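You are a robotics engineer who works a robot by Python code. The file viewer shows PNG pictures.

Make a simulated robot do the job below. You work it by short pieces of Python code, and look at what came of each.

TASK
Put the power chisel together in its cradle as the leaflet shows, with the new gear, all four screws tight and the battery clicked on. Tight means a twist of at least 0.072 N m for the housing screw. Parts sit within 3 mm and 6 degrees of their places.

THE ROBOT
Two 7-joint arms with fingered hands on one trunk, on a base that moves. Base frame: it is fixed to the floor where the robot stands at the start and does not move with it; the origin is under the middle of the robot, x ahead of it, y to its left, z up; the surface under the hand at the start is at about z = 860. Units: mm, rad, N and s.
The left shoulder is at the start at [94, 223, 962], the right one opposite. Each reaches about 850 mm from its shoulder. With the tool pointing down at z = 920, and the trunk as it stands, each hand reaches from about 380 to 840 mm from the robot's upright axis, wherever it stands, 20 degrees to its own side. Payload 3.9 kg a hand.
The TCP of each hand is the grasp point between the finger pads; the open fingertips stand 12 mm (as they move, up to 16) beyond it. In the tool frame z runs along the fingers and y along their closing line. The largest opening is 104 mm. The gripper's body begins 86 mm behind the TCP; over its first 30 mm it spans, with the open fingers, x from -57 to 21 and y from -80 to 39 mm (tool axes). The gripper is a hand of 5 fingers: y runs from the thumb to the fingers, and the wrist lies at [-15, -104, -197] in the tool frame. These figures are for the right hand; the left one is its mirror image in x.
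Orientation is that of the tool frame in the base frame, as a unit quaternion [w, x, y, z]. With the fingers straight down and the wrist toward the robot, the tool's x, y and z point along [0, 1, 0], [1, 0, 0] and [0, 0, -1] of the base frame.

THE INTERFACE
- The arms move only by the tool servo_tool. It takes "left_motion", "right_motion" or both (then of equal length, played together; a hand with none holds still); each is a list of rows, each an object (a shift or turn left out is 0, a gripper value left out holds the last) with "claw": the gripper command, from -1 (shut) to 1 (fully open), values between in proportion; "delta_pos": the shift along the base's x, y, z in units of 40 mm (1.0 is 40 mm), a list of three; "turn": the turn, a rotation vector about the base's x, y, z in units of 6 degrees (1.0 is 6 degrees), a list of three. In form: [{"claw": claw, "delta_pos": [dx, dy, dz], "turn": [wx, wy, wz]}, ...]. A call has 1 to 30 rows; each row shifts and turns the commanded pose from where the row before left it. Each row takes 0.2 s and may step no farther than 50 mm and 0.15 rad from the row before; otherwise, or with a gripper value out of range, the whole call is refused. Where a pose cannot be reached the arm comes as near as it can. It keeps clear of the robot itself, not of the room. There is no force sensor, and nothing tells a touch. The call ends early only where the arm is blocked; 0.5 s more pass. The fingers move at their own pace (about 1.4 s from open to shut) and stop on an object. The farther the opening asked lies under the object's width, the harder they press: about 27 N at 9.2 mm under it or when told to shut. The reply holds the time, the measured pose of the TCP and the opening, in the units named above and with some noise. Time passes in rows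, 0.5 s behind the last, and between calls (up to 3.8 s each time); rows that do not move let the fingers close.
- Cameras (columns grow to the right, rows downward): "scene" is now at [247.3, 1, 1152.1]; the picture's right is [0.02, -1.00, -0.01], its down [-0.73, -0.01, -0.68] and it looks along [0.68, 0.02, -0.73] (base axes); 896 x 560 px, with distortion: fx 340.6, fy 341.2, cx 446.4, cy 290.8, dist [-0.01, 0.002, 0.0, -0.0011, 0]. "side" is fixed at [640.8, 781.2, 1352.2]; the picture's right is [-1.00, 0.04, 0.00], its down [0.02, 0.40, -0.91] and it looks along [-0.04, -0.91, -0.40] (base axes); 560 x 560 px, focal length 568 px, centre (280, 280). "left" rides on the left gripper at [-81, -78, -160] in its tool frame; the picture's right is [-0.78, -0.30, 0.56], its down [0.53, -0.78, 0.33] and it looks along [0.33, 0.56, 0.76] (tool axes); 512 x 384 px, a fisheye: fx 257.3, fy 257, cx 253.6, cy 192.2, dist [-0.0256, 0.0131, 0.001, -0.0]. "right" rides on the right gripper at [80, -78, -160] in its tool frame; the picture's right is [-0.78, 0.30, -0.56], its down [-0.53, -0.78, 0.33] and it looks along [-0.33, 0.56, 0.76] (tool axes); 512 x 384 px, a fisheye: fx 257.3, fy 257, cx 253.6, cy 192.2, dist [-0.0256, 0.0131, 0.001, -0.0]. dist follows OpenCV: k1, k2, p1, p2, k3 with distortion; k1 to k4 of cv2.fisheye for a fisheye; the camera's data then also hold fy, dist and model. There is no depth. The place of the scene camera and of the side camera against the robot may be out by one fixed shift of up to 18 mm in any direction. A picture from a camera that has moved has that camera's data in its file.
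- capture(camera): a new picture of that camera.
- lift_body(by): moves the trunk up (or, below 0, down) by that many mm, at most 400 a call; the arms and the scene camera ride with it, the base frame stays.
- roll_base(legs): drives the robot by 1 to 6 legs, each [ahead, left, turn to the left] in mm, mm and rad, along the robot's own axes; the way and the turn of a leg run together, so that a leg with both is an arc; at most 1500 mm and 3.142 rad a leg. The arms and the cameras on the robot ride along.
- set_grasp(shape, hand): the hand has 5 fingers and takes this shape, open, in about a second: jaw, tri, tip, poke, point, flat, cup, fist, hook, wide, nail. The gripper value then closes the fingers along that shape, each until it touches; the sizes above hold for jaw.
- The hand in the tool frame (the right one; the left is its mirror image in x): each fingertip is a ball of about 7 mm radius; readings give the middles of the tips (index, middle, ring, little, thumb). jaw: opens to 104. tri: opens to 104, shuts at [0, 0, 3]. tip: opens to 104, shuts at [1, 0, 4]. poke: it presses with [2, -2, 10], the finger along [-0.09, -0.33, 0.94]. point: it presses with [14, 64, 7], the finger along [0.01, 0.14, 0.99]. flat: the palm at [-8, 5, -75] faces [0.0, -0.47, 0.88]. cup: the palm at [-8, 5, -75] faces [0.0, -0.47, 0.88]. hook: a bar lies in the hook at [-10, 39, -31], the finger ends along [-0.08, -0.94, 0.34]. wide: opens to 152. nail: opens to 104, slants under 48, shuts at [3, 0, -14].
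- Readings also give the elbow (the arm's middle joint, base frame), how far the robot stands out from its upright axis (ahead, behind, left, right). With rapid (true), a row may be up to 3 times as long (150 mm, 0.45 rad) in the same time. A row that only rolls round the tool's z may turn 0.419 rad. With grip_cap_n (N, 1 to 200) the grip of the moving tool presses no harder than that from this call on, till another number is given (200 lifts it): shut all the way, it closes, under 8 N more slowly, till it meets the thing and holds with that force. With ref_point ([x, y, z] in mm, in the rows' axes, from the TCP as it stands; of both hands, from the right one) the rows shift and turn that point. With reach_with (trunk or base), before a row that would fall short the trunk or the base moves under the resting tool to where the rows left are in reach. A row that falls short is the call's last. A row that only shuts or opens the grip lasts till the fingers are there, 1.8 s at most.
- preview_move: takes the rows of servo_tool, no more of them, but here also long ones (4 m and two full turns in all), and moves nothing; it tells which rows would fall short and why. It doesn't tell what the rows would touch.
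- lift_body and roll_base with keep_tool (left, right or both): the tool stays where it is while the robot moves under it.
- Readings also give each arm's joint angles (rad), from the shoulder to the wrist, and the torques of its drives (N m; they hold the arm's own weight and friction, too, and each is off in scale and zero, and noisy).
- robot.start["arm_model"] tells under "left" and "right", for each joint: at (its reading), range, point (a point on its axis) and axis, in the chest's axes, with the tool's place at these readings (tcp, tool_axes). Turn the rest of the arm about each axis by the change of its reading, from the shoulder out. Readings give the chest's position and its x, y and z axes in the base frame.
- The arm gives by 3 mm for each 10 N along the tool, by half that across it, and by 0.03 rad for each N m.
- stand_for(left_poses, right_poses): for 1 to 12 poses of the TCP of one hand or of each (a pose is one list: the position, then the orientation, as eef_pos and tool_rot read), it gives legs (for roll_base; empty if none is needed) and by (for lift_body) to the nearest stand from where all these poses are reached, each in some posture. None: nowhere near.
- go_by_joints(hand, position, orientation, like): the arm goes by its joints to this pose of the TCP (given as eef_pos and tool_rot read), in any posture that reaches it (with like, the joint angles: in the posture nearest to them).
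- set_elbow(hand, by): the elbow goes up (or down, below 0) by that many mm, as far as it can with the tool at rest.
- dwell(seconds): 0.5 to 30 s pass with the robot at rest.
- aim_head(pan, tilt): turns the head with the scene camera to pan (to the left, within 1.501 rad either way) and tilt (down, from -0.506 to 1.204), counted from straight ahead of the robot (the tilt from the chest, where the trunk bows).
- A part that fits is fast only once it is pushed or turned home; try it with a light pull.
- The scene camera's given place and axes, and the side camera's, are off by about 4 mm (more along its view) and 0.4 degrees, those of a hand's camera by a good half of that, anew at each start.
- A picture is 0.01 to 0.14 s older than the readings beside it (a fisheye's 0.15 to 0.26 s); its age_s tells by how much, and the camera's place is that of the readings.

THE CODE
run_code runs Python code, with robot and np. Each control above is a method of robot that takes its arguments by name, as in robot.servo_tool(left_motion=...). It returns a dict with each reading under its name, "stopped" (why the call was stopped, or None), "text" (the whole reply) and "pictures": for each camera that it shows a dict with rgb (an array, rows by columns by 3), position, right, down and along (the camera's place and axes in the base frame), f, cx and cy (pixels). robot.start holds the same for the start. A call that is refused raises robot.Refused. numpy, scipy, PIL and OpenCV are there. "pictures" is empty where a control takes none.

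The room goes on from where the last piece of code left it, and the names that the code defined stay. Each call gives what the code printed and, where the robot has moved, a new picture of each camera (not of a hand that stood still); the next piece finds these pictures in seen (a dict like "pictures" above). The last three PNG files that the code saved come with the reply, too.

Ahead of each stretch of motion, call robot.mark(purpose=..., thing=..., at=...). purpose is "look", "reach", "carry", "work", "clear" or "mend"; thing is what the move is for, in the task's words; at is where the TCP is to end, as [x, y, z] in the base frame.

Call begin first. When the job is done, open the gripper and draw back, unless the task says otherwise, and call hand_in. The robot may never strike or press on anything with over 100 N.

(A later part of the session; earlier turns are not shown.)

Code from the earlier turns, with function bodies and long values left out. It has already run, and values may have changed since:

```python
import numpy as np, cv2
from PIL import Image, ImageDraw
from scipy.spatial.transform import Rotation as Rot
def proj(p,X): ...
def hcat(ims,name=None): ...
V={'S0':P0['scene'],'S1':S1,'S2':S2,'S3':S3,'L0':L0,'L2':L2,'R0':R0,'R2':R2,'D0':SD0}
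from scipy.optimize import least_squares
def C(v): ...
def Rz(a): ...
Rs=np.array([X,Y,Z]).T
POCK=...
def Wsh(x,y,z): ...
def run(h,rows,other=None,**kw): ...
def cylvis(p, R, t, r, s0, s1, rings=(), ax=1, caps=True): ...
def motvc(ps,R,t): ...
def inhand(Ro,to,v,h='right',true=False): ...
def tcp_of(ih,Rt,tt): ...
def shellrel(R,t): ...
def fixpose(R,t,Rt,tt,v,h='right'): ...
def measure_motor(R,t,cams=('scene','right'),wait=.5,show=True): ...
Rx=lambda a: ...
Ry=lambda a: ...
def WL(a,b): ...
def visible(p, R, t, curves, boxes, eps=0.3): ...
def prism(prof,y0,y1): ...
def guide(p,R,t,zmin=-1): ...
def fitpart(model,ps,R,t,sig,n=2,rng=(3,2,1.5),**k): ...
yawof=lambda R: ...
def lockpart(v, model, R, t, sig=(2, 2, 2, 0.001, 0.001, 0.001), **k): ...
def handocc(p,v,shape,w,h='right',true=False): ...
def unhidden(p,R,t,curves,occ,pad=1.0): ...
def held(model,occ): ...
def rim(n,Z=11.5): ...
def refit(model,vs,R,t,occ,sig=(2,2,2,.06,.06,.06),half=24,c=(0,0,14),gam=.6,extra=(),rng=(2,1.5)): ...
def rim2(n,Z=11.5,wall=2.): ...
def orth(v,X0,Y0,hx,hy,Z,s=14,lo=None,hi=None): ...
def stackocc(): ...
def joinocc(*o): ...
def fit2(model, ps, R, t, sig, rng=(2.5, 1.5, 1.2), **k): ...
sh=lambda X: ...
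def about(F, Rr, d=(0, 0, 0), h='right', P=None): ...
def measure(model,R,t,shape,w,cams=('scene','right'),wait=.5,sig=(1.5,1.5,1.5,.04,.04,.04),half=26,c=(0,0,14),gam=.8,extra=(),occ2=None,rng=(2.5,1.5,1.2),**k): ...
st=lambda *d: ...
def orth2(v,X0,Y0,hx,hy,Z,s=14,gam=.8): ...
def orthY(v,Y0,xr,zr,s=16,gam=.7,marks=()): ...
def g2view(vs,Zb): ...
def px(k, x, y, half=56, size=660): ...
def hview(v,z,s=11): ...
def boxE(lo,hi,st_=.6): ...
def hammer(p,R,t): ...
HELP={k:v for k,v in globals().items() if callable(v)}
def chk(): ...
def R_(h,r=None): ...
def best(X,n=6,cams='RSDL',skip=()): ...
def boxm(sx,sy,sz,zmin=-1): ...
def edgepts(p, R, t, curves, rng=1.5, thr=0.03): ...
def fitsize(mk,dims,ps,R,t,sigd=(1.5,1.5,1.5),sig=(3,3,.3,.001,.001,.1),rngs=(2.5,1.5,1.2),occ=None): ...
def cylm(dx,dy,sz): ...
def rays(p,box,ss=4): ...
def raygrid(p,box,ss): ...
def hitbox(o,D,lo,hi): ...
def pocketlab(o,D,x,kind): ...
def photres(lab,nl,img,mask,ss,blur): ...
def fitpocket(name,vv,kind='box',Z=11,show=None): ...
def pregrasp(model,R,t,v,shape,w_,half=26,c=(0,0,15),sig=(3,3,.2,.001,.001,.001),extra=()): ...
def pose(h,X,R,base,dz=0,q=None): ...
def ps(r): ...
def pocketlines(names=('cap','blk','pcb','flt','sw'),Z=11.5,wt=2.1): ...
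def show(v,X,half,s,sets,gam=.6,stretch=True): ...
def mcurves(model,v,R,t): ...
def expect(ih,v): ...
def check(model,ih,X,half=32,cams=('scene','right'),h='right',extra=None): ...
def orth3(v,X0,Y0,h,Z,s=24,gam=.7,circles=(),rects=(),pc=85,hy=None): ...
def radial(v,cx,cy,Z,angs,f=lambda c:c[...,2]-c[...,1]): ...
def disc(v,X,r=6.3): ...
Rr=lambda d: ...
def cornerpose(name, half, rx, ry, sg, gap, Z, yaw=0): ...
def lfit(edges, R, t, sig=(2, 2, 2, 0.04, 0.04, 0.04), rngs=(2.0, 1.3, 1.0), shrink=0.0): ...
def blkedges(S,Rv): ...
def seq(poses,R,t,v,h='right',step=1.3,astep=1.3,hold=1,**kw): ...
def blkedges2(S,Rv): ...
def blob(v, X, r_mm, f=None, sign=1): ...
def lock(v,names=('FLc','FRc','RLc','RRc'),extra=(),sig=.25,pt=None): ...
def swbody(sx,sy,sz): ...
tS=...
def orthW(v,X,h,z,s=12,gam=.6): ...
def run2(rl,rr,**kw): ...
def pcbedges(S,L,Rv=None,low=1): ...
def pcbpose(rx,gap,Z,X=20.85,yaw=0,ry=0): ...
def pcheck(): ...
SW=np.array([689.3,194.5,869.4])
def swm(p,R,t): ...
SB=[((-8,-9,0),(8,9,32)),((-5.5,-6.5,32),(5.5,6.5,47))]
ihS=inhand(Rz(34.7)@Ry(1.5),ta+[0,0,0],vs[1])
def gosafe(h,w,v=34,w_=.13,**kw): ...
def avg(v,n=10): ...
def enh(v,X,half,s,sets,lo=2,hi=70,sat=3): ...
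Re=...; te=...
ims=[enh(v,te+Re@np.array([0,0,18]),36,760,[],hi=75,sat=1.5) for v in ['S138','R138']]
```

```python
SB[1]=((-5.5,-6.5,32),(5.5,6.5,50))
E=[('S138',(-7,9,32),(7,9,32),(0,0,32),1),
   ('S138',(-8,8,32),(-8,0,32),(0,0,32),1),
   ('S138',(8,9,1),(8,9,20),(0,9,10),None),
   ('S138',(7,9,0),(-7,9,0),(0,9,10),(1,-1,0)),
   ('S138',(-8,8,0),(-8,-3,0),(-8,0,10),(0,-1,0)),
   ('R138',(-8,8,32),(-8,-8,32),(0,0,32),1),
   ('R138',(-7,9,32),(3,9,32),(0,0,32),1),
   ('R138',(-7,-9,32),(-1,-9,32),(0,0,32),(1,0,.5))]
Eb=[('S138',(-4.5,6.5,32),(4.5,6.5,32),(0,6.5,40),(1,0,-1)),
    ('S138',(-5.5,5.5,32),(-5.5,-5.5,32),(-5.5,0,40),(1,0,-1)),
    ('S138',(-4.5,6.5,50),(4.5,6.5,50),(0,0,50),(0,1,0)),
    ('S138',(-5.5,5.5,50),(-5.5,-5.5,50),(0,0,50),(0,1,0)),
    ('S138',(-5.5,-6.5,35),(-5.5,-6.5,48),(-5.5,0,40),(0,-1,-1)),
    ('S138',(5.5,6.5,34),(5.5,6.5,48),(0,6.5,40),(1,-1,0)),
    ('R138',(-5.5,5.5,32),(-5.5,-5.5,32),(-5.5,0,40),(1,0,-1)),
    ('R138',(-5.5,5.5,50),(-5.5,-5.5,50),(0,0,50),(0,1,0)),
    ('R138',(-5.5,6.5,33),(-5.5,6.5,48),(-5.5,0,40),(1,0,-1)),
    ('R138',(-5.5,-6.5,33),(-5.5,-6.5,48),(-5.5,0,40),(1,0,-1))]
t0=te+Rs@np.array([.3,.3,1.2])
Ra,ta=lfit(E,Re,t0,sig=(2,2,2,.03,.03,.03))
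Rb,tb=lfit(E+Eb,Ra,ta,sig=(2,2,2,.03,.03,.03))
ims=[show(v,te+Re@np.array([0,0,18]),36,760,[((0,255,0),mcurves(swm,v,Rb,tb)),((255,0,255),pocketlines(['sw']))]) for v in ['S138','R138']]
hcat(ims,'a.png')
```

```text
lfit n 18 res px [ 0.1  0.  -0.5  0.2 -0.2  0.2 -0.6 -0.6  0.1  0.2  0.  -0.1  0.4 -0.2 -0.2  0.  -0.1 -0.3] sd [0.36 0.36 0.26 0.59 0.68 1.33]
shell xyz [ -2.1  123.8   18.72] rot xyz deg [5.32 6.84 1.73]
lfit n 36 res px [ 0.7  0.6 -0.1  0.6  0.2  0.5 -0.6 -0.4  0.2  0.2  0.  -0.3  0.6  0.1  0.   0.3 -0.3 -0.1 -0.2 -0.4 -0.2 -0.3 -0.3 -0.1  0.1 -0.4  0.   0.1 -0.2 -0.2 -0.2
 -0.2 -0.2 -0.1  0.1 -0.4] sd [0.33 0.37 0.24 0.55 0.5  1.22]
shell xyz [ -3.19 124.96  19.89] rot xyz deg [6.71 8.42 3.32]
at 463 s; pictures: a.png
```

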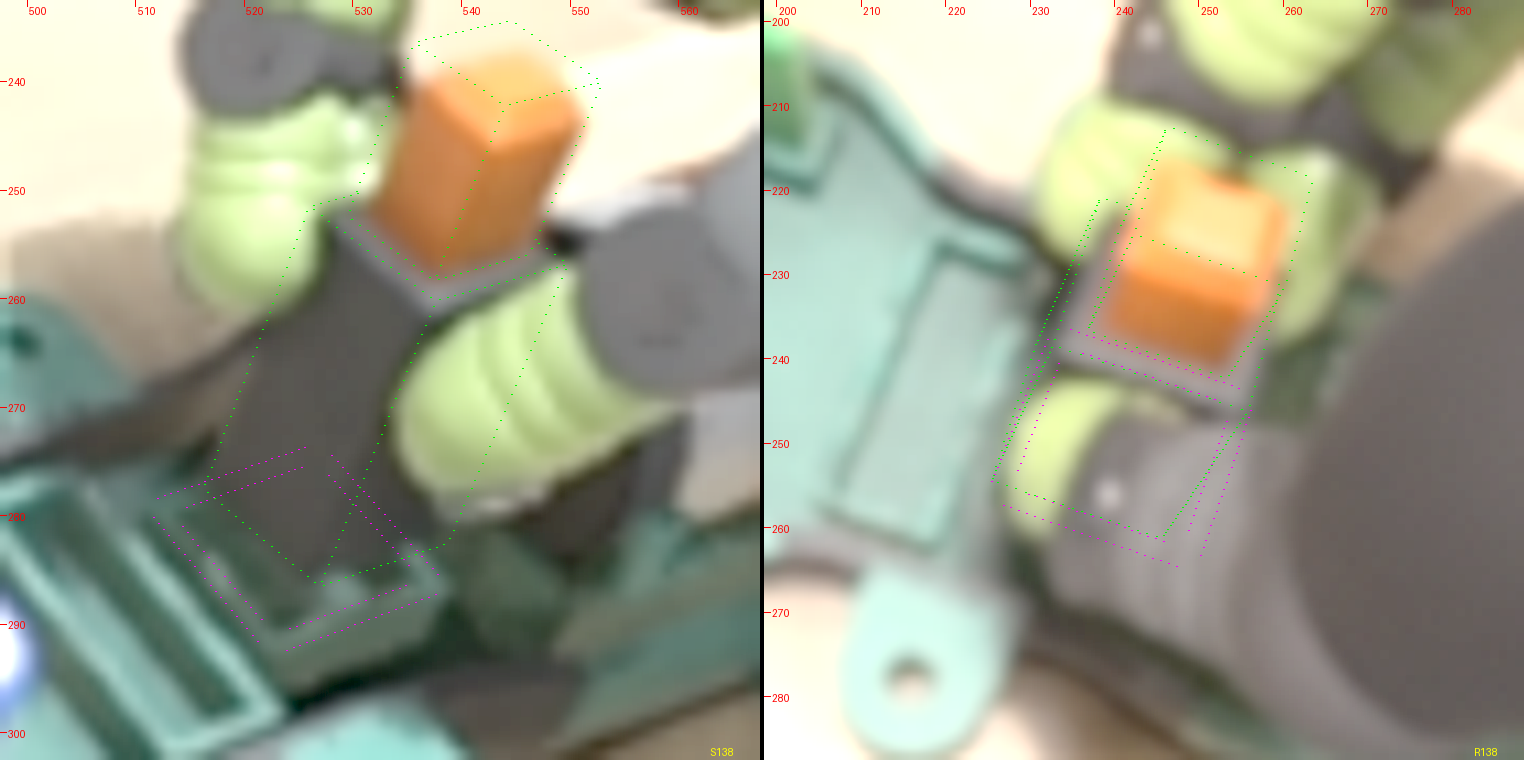

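```python
def lfit2(mk,q0,qs,R,t,sig=(2,2,2,.04,.04,.04),rngs=(2.0,1.3,1.0),x0=None,sp=.25):
    R0,t0=R.copy(),t.copy(); q0=np.array(q0,float); qs=np.array(qs,float); x=np.zeros(6+len(q0)) if x0 is None else x0; sg=np.array(sig)
    un=lambda x:(Rot.from_rotvec(x[3:6]*sg[3:]).as_matrix()@R0,t0+x[:3]*sg[:3],q0+qs*x[6:])
    for rg in rngs:
        R,t,q=un(x); obs=[]
        for j,(v,a,b,inn,pol) in enumerate(mk(q)):
            p=C(v); a=np.array(a,float); b=np.array(b,float); L=np.linalg.norm(b-a); n_=max(1,int(L/4)); im=V[v].get('f32',p['rgb']).astype(np.float32)
            for i in range(n_):
                S=a+(b-a)*((i+np.linspace(0,1,7))/n_)[:,None]; uv=proj(p,t+S@R.T); tg=uv[-1]-uv[0]; ln=np.linalg.norm(tg); tg/=ln; n=np.array([-tg[1],tg[0]])
                if np.dot(proj(p,t+R@np.array(inn,float))-uv[3],n)<0: n=-n
                ss=np.arange(-rg-.5,rg+.51,.05); qq=uv[:,None,:]+n*ss[None,:,None]; c=cv2.remap(im,qq[...,0].astype(np.float32),qq[...,1].astype(np.float32),cv2.INTER_CUBIC).mean(0)
                d=c[20:]-c[:-20]; g=np.linalg.norm(d,axis=1) if pol is None else (d@np.array(pol,float) if np.ndim(pol) else pol*d.mean(1))
                k=g.argmax()
                if 0<k<len(g)-1 and g[k]>3:
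                    m=g>.6*g[k]; lab=np.cumsum(np.r_[0,np.abs(np.diff(m.astype(int)))]); m=lab==lab[k]; s_=(ss[10:-10][m]*(g[m]-.6*g[k])).sum()/(g[m]-.6*g[k]).sum()
                    obs.append((p,j,(i+.5)/n_,n,uv[3]+n*s_,np.sqrt(min(ln,4)/4)))
        def f(x):
            R,t,q=un(x); E=mk(q); return np.r_[[w_*np.dot(proj(p,t+R@(np.array(E[j][1])*(1-a)+np.array(E[j][2])*a))-o,n)/sp for p,j,a,n,o,w_ in obs],x]
        s=least_squares(f,x,loss='soft_l1'); x=s.x
    R,t,q=un(x); cov=np.linalg.inv(s.jac.T@s.jac); r=f(x)[:len(obs)]*sp
    print('res',{j:[round(float(r[i]),1) for i,o in enumerate(obs) if o[1]==j] for j in range(len(mk(q)))})
    print('sd',(np.sqrt(np.diag(cov))*np.r_[sg*[1,1,1,57,57,57],qs]).round(2),'q',q.round(2)); shellrel(R,t); return R,t,q
def mkS(q,S='S138',Rv='R138'):
    a,b,H,c,d,G=q
    return [(S,(-a+1,b,H),(a-1,b,H),(0,0,H),1),(S,(-a,b-1,H),(-a,0,H),(0,0,H),1),(S,(a,b,1),(a,b,18),(0,b,10),None),
      (S,(a-1,b,0),(-a+1,b,0),(0,b,10),(1,-1,0)),(S,(-a,b-1,0),(-a,-3,0),(-a,0,10),(0,-1,0)),
      (Rv,(-a,b-1,H),(-a,-b+1,H),(0,0,H),1),(Rv,(-a+1,b,H),(3,b,H),(0,0,H),1),(Rv,(-a+1,-b,H),(-1,-b,H),(0,0,H),(1,0,.5)),
      (S,(-c+1,d,H),(c-1,d,H),(0,d,40),(1,0,-1)),(S,(-c,d-1,H),(-c,-d+1,H),(-c,0,40),(1,0,-1)),
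      (S,(-c+1,d,G),(c-1,d,G),(0,0,G),(0,1,0)),(S,(-c,d-1,G),(-c,-d+1,G),(0,0,G),(0,1,0)),
      (S,(-c,-d,H+3),(-c,-d,G-2),(-c,0,40),(0,-1,-1)),(S,(c,d,H+2),(c,d,G-2),(0,d,40),(1,-1,0)),
      (Rv,(-c,d-1,H),(-c,-d+1,H),(-c,0,40),(1,0,-1)),(Rv,(-c,d-1,G),(-c,-d+1,G),(0,0,G),(0,1,0)),
      (Rv,(-c,d,H+1),(-c,d,G-5),(-c,0,40),(1,0,-1)),(Rv,(-c,-d,H+1),(-c,-d,G-5),(-c,0,40),(1,0,-1))]
t0=te+Rs@np.array([.3,.6,2.])
Rb,tb,q=lfit2(mkS,(8,9,31.5,5,6,46.5),(.15,.15,1.5,1,1,2),Re,t0,sig=(2,2,2,.025,.025,.025))
SB[0]=((-q[0],-q[1],0),(q[0],q[1],q[2])); SB[1]=((-q[3],-q[4],q[2]),(q[3],q[4],q[5]))
ims=[show(v,te+Re@np.array([0,0,18]),36,760,[((0,255,0),mcurves(swm,v,Rb,tb)),((255,0,255),pocketlines(['sw']))]) for v in ['S138','R138']]
hcat(ims,'a.png')
```

```text
res {0: [0.3, 0.4, 0.1], 1: [-0.0], 2: [0.0, -0.4, 0.6], 3: [0.0, -0.1, -0.0], 4: [-0.1, 0.6], 5: [0.1, -0.4, -0.2], 6: [-0.3], 7: [-0.3], 8: [-0.1], 9: [-0.1, -0.2], 10: [-0.3], 11: [0.0, -0.2], 12: [-0.2, 0.1], 13: [-0.1, -0.0], 14: [-0.0, -0.0], 15: [0.2, 0.4], 16: [0.1, 0.1], 17: [0.0, 0.1]}
sd [0.41 0.57 0.52 0.89 0.67 1.15 0.12 0.13 0.5  0.13 0.11 0.7 ] q [ 7.89  8.93 33.69  4.94  5.81 48.56]
shell xyz [ -1.11 123.14  17.77] rot xyz deg [3.61 4.22 1.67]
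at 463 s; pictures: a.png
```

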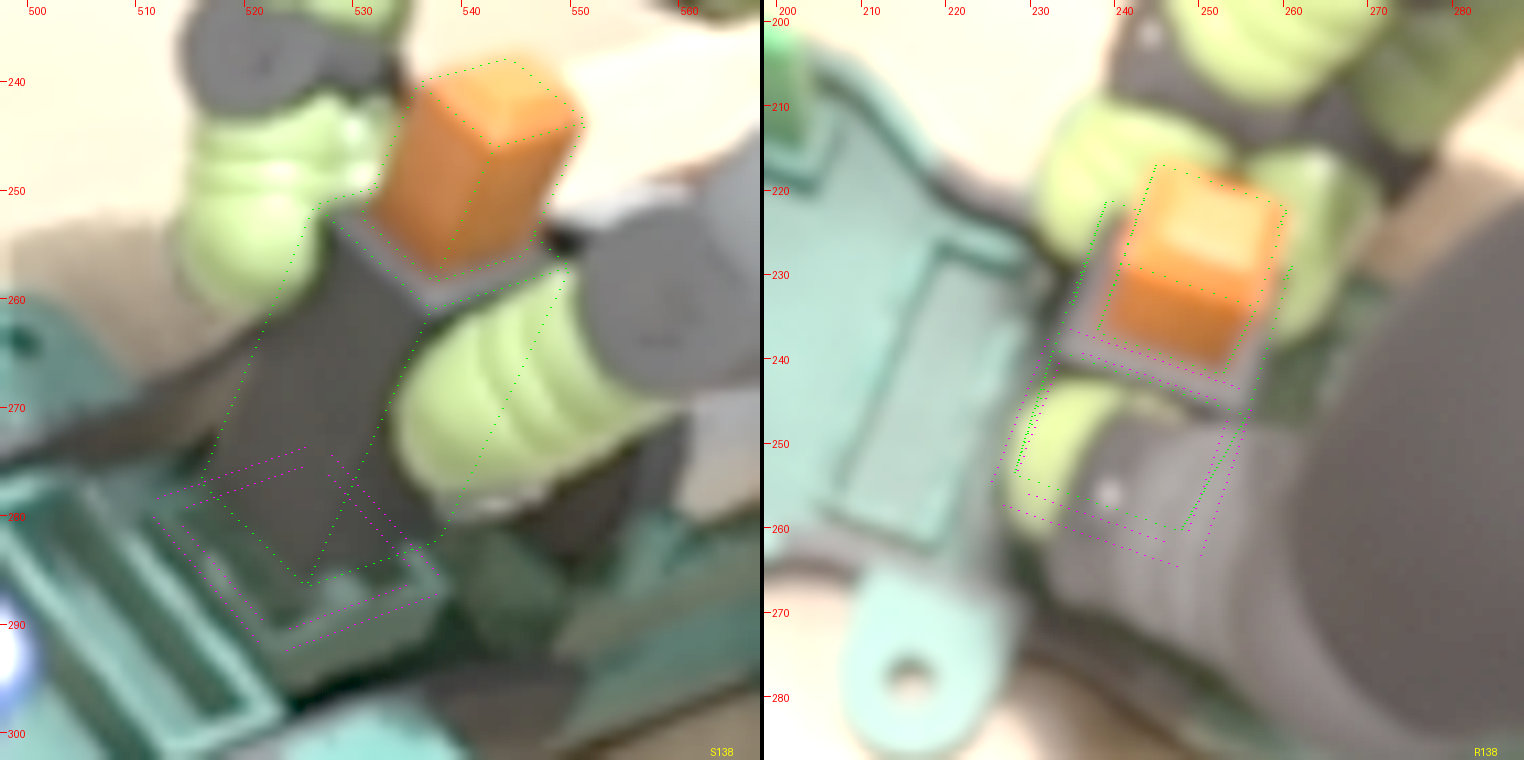

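```python
ks=[k for k in V if k[1:].isdigit() and int(k[1:])>=133]
for k in ks: print(k,C(k)['position'].round(1),V[k]['right_P'].round(1),V[k]['rd'].get('right_opening'))
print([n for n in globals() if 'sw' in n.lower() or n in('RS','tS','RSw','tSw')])
```

```text
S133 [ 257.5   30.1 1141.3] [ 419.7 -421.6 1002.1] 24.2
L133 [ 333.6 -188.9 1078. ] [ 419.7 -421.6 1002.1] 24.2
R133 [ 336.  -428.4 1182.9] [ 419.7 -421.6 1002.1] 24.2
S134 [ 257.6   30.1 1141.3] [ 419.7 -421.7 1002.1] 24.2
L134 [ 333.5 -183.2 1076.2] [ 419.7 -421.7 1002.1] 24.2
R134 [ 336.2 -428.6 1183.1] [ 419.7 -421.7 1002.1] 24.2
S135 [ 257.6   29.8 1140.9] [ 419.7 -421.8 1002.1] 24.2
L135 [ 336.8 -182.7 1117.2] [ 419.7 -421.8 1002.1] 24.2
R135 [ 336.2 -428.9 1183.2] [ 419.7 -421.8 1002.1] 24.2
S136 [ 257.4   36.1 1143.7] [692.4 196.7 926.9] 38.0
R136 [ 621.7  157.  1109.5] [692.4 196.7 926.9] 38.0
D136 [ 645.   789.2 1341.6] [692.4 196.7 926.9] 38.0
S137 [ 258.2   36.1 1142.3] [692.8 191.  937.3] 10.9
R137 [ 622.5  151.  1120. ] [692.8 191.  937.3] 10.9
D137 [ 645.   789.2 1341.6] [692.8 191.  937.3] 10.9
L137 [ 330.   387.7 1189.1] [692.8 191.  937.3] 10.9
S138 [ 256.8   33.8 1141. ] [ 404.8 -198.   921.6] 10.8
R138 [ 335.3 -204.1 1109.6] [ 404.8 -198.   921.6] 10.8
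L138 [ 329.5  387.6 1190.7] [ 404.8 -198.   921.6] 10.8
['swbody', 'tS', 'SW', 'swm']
at 463 s; pictures: none, as the robot has not moved
```

```python
print(tS, SW if not callable(SW) else '')
ihS2=inhand(Rb,tb,'R138',true=True); print(ihS2[1],ihS[1])
ims=[]
R7,t7=V['R137']['right_R']@ihS2[0],V['R137']['right_P']+V['R137']['right_R']@ihS2[1]
R7o,t7o=V['R137']['right_R']@ihS[0],V['R137']['right_P']+V['R137']['right_R']@ihS[1]
print(t7,t7o,np.degrees(Rot.from_matrix(R7).as_rotvec()),np.degrees(Rot.from_matrix(R7o).as_rotvec()))
for v in ['R137','S137','D137']:
    ims.append(show(v,t7+R7@np.array([0,0,22]),36,500,[((0,255,0),mcurves(swm,v,R7,t7))]))
a=hcat(ims,'a.png')
ims=[]
for v in ['R136','S136','D136']:
    ims.append(show(v,np.array(tS)+np.array([0,0,22]),36,500,[((0,255,0),mcurves(swm,v,R7o,np.array(tS)))]))
a=hcat(ims,'b.png')
```

```text
[690.56 195.46 869.24] [689.3 194.5 869.4]
[-10.67  -0.05  24.64] [-12.22  -1.32  25.73]
[692.72 191.14 910.44] [692.23 189.62 908.82] [-0.96  0.69 36.12] [-0.45  1.45 34.7 ]
at 463 s; pictures: a.png, b.png
```

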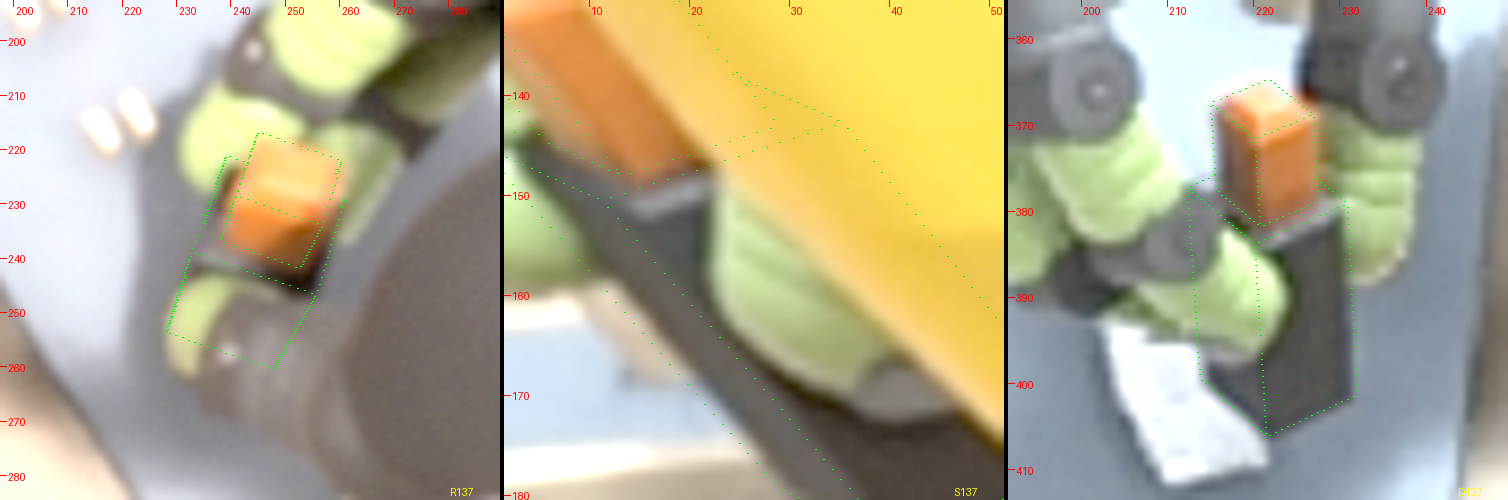

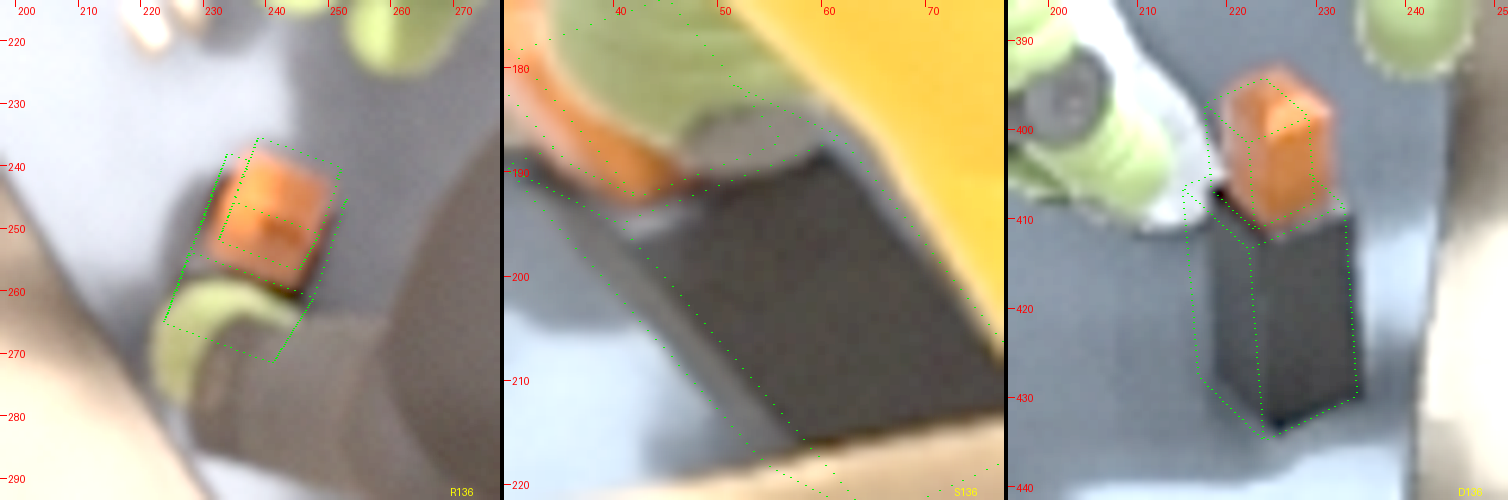

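```python
SB[0]=((-8,-9,0),(8,9,33.8)); SB[1]=((-5,-5.9,33.8),(5,5.9,48.7))
Rb2=Rs@Rz(1.2)@Rx(3.8)@Ry(4.4); shellrel(Rb2,tb)
ihS=inhand(Rb2,tb,'R138',true=True)
hs=(8,9)
p1=cornerpose('sw',hs,4.5,5,(1,-1),1.1,13.5); p2=cornerpose('sw',hs,4.5,5,(1,-1),1.1,10.5)
shellrel(*p2)
robot.mark(purpose='carry',thing='switch',at=[float(x) for x in tcp_of(ihS,*p2)[0]])
r=seq([p1,p2],Rb2,tb,'R138')
vs,Re,te=check(swm,ihS,Wsh(0,123,28),half=36,extra=pocketlines(['sw']))
for v in vs: avg(v,8)
S_,Rv_=vs
Rc_,tc_,q=lfit2(lambda q:mkS(q,S_,Rv_),(7.95,8.95,33.8,4.95,5.85,48.7),(.05,.05,.1,.05,.05,.1),Re,te,sig=(1,1,1,.02,.02,.02))
```

```text
shell xyz [ -1.11 123.14  17.77] rot xyz deg [3.75 4.44 1.34]
shell xyz [ -0.78 123.27  11.9 ] rot xyz deg [4.5 5.  0.2]
rows 6
views ['S139', 'R139']
S139 5 holes; px before [ 0.5  0.2  0.4 -0.1  0.4  0.1  0.4  0.1  0.3  0.1] after [ 0.1  0.1  0.1 -0.2 -0.   0.   0.1 -0.  -0.   0. ]
R139 2 holes; px before [-0.6  0.4 -0.1  0.1] after [-0.1  0.1  0.1 -0. ]
expected shell xyz [  0.28 123.58  12.08] rot xyz deg [4.57 4.74 0.04]
hand [  1.93 121.06  38.76] true-cmd [-1.05 -4.58  2.16] open 10.8 torques [4.83, -2.28, 4.71, -1.12, 0.08, 0.87, -0.06]
res {0: [0.2, 0.3, 0.0], 1: [0.1], 2: [0.0, 0.1, -0.4, -0.6], 3: [0.1, 0.1, 0.1], 4: [-0.1], 5: [0.1, -0.4, -0.1], 6: [-0.2, -0.6], 7: [-0.3], 8: [-0.2], 9: [-0.2, -0.2], 10: [-0.3], 11: [0.1, -0.2], 12: [-0.9, 0.1], 13: [-0.1, -0.1], 14: [-0.1, -0.0], 15: [0.2, 0.3], 16: [0.1, 0.1], 17: [-0.0, -0.0]}
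sd [0.24 0.28 0.2  0.41 0.35 0.87 0.06 0.06 0.09 0.05 0.05 0.1 ] q [ 7.92  8.93 33.82  4.94  5.84 48.7 ]
shell xyz [  0.85 123.39  11.55] rot xyz deg [4.46 3.95 0.61]
at 465 s; pictures: scene, right, side, a.png
```

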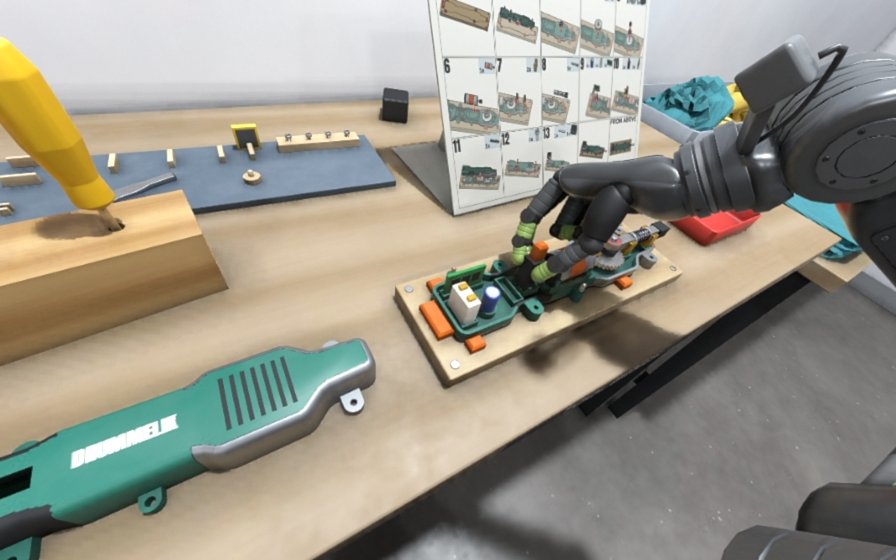

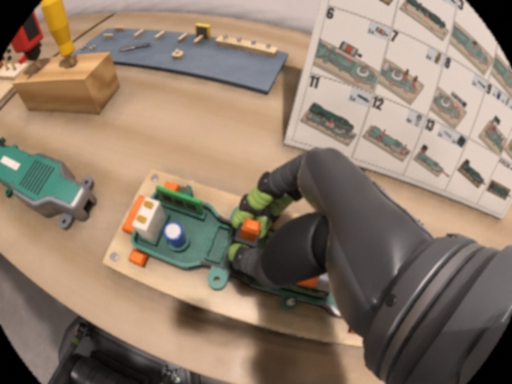

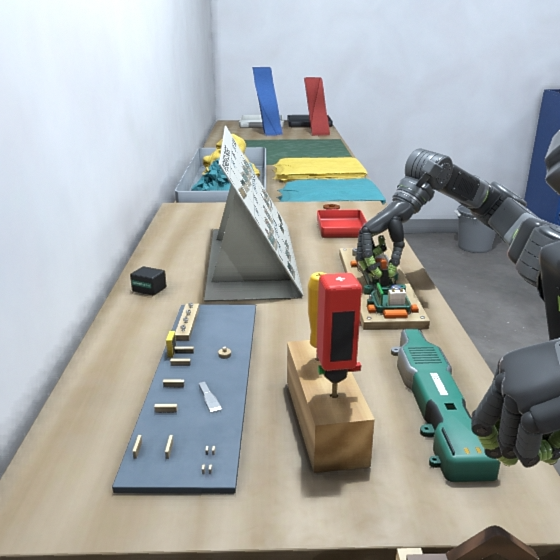

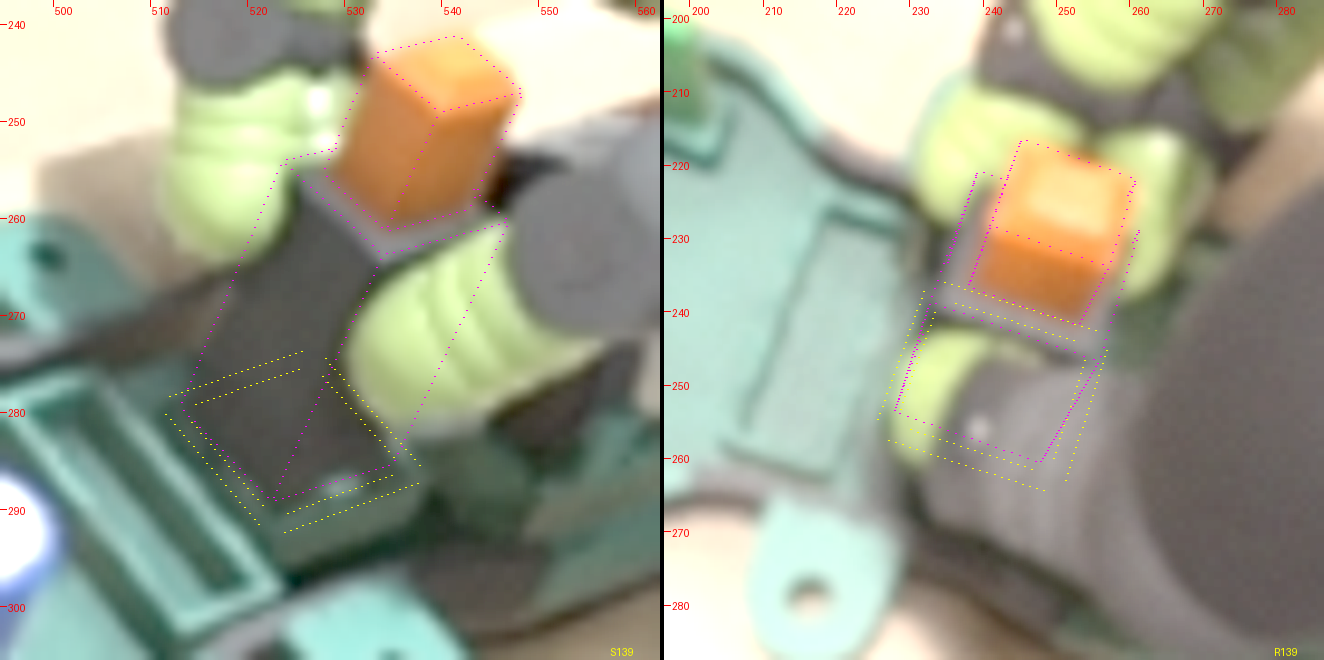

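```python
X,Y,sx,sy=POCK['sw']
rc=[(X,Y,sx,sy,(255,255,0)),(X,Y,sx+4.2,sy+4.2,(255,255,0))]
hcat([orth3('S139',X,Y,18,11.5,s=20,rects=rc,pc=80,gam=1.),orth3('S138',X,Y,18,11.5,s=20,rects=rc,pc=80,gam=1.)],'a.png')
hcat([enh('S139',Wsh(0,123,14),22,720,[],hi=60,sat=2.5),enh('S139',Wsh(0,123,14),22,720,[((255,255,0),pocketlines(['sw'])),((255,0,255),mcurves(swm,'S139',Rc_,tc_))],hi=60,sat=2.5)],'b.png')
```

```text
at 465 s; pictures: a.png, b.png
```

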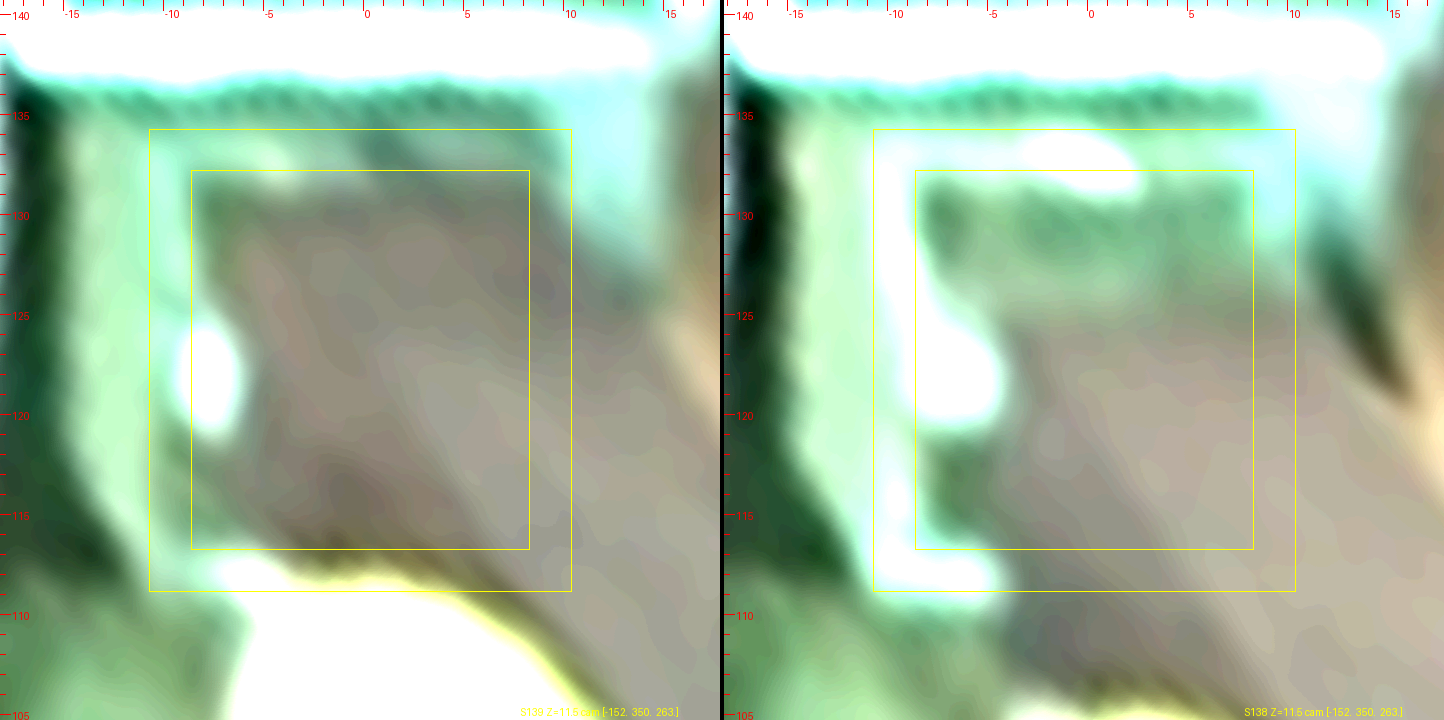

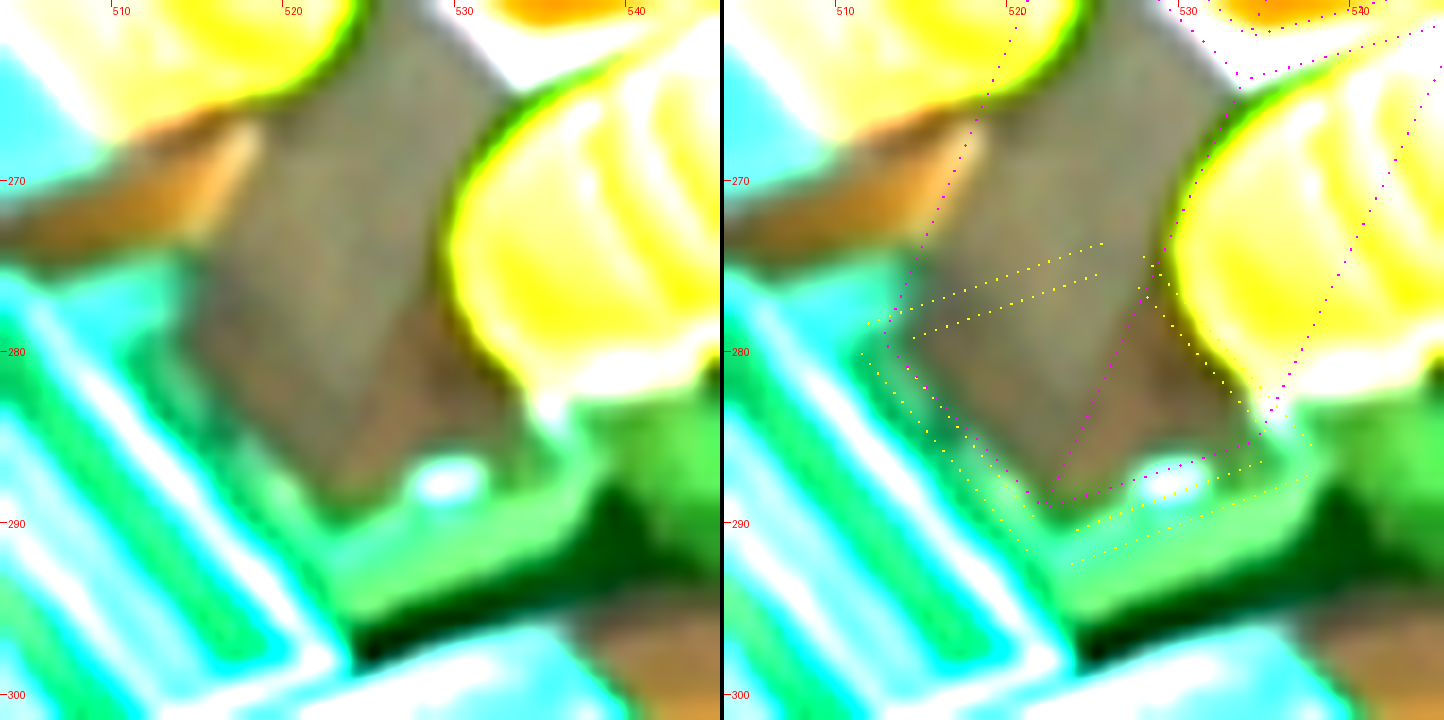

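```python
def shst(x,y,z): return st(*(Rs@np.array([x,y,z],float)))
r=run('right',[shst(-.3,-1.0,-.2),shst(-.2,-.6,-.5),shst(0,0,-1.0),shst(0,0,0)])
def chkS(Ri=None):
    vs,Re,te=check(swm,ihS,Wsh(0,123,28),half=36,extra=pocketlines(['sw']))
    for v in vs: avg(v,8)
    S_,Rv_=vs
    R,t,q=lfit2(lambda q:[e for i,e in enumerate(mkS(q,S_,Rv_)) if i not in(3,4)],(7.95,8.95,33.8,4.95,5.85,48.7),(.05,.05,.1,.05,.05,.1),Re,te,sig=(1,1,1,.02,.02,.02))
    X,Y,sx,sy=POCK['sw']; rc=[(X,Y,sx,sy,(255,255,0)),(X,Y,sx+4.2,sy+4.2,(255,255,0))]
    hcat([orth3(S_,X,Y,18,11.5,s=20,rects=rc,pc=80,gam=1.),enh(S_,Wsh(0,123,14),22,720,[],hi=60,sat=2.5)],'b.png')
    return vs,R,t
vs,Rc_,tc_=chkS()
```

```text
views ['S140', 'R140']
S140 5 holes; px before [ 0.3  0.3  0.4 -0.   0.4  0.2  0.5  0.2  0.4  0.2] after [-0.   0.1  0.  -0.2 -0.1  0.   0.1  0.1  0.   0. ]
R140 2 holes; px before [0.1 0.8 0.7 0.6] after [-0.2  0.   0.2  0. ]
expected shell xyz [ -0.12 122.41  11.71] rot xyz deg [4.62 4.71 0.12]
hand [  1.51 119.85  38.39] true-cmd [-0.96 -4.19  3.48] open 10.8 torques [3.77, -1.7, 3.77, -0.69, -0.02, 0.34, -0.12]
res {0: [0.3, 0.4, 0.2], 1: [0.0], 2: [-0.0, 0.3, -0.1, -0.2], 3: [-0.0, -0.4, -0.1], 4: [-0.5], 5: [-0.5], 6: [-0.2], 7: [-0.2, -0.1], 8: [-0.5], 9: [0.1, -0.0], 10: [-0.8, 0.1], 11: [-0.2, -0.1], 12: [-0.0, 0.0], 13: [0.1, 0.2], 14: [0.1, 0.1], 15: [0.0, 0.2]}
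sd [0.35 0.52 0.24 0.75 0.52 0.85 0.05 0.05 0.1  0.05 0.05 0.1 ] q [ 7.93  8.94 33.79  4.94  5.85 48.7 ]
shell xyz [  1.43 122.04  10.84] rot xyz deg [5.24 2.41 0.57]
at 467 s; pictures: scene, side, a.png, b.png
```

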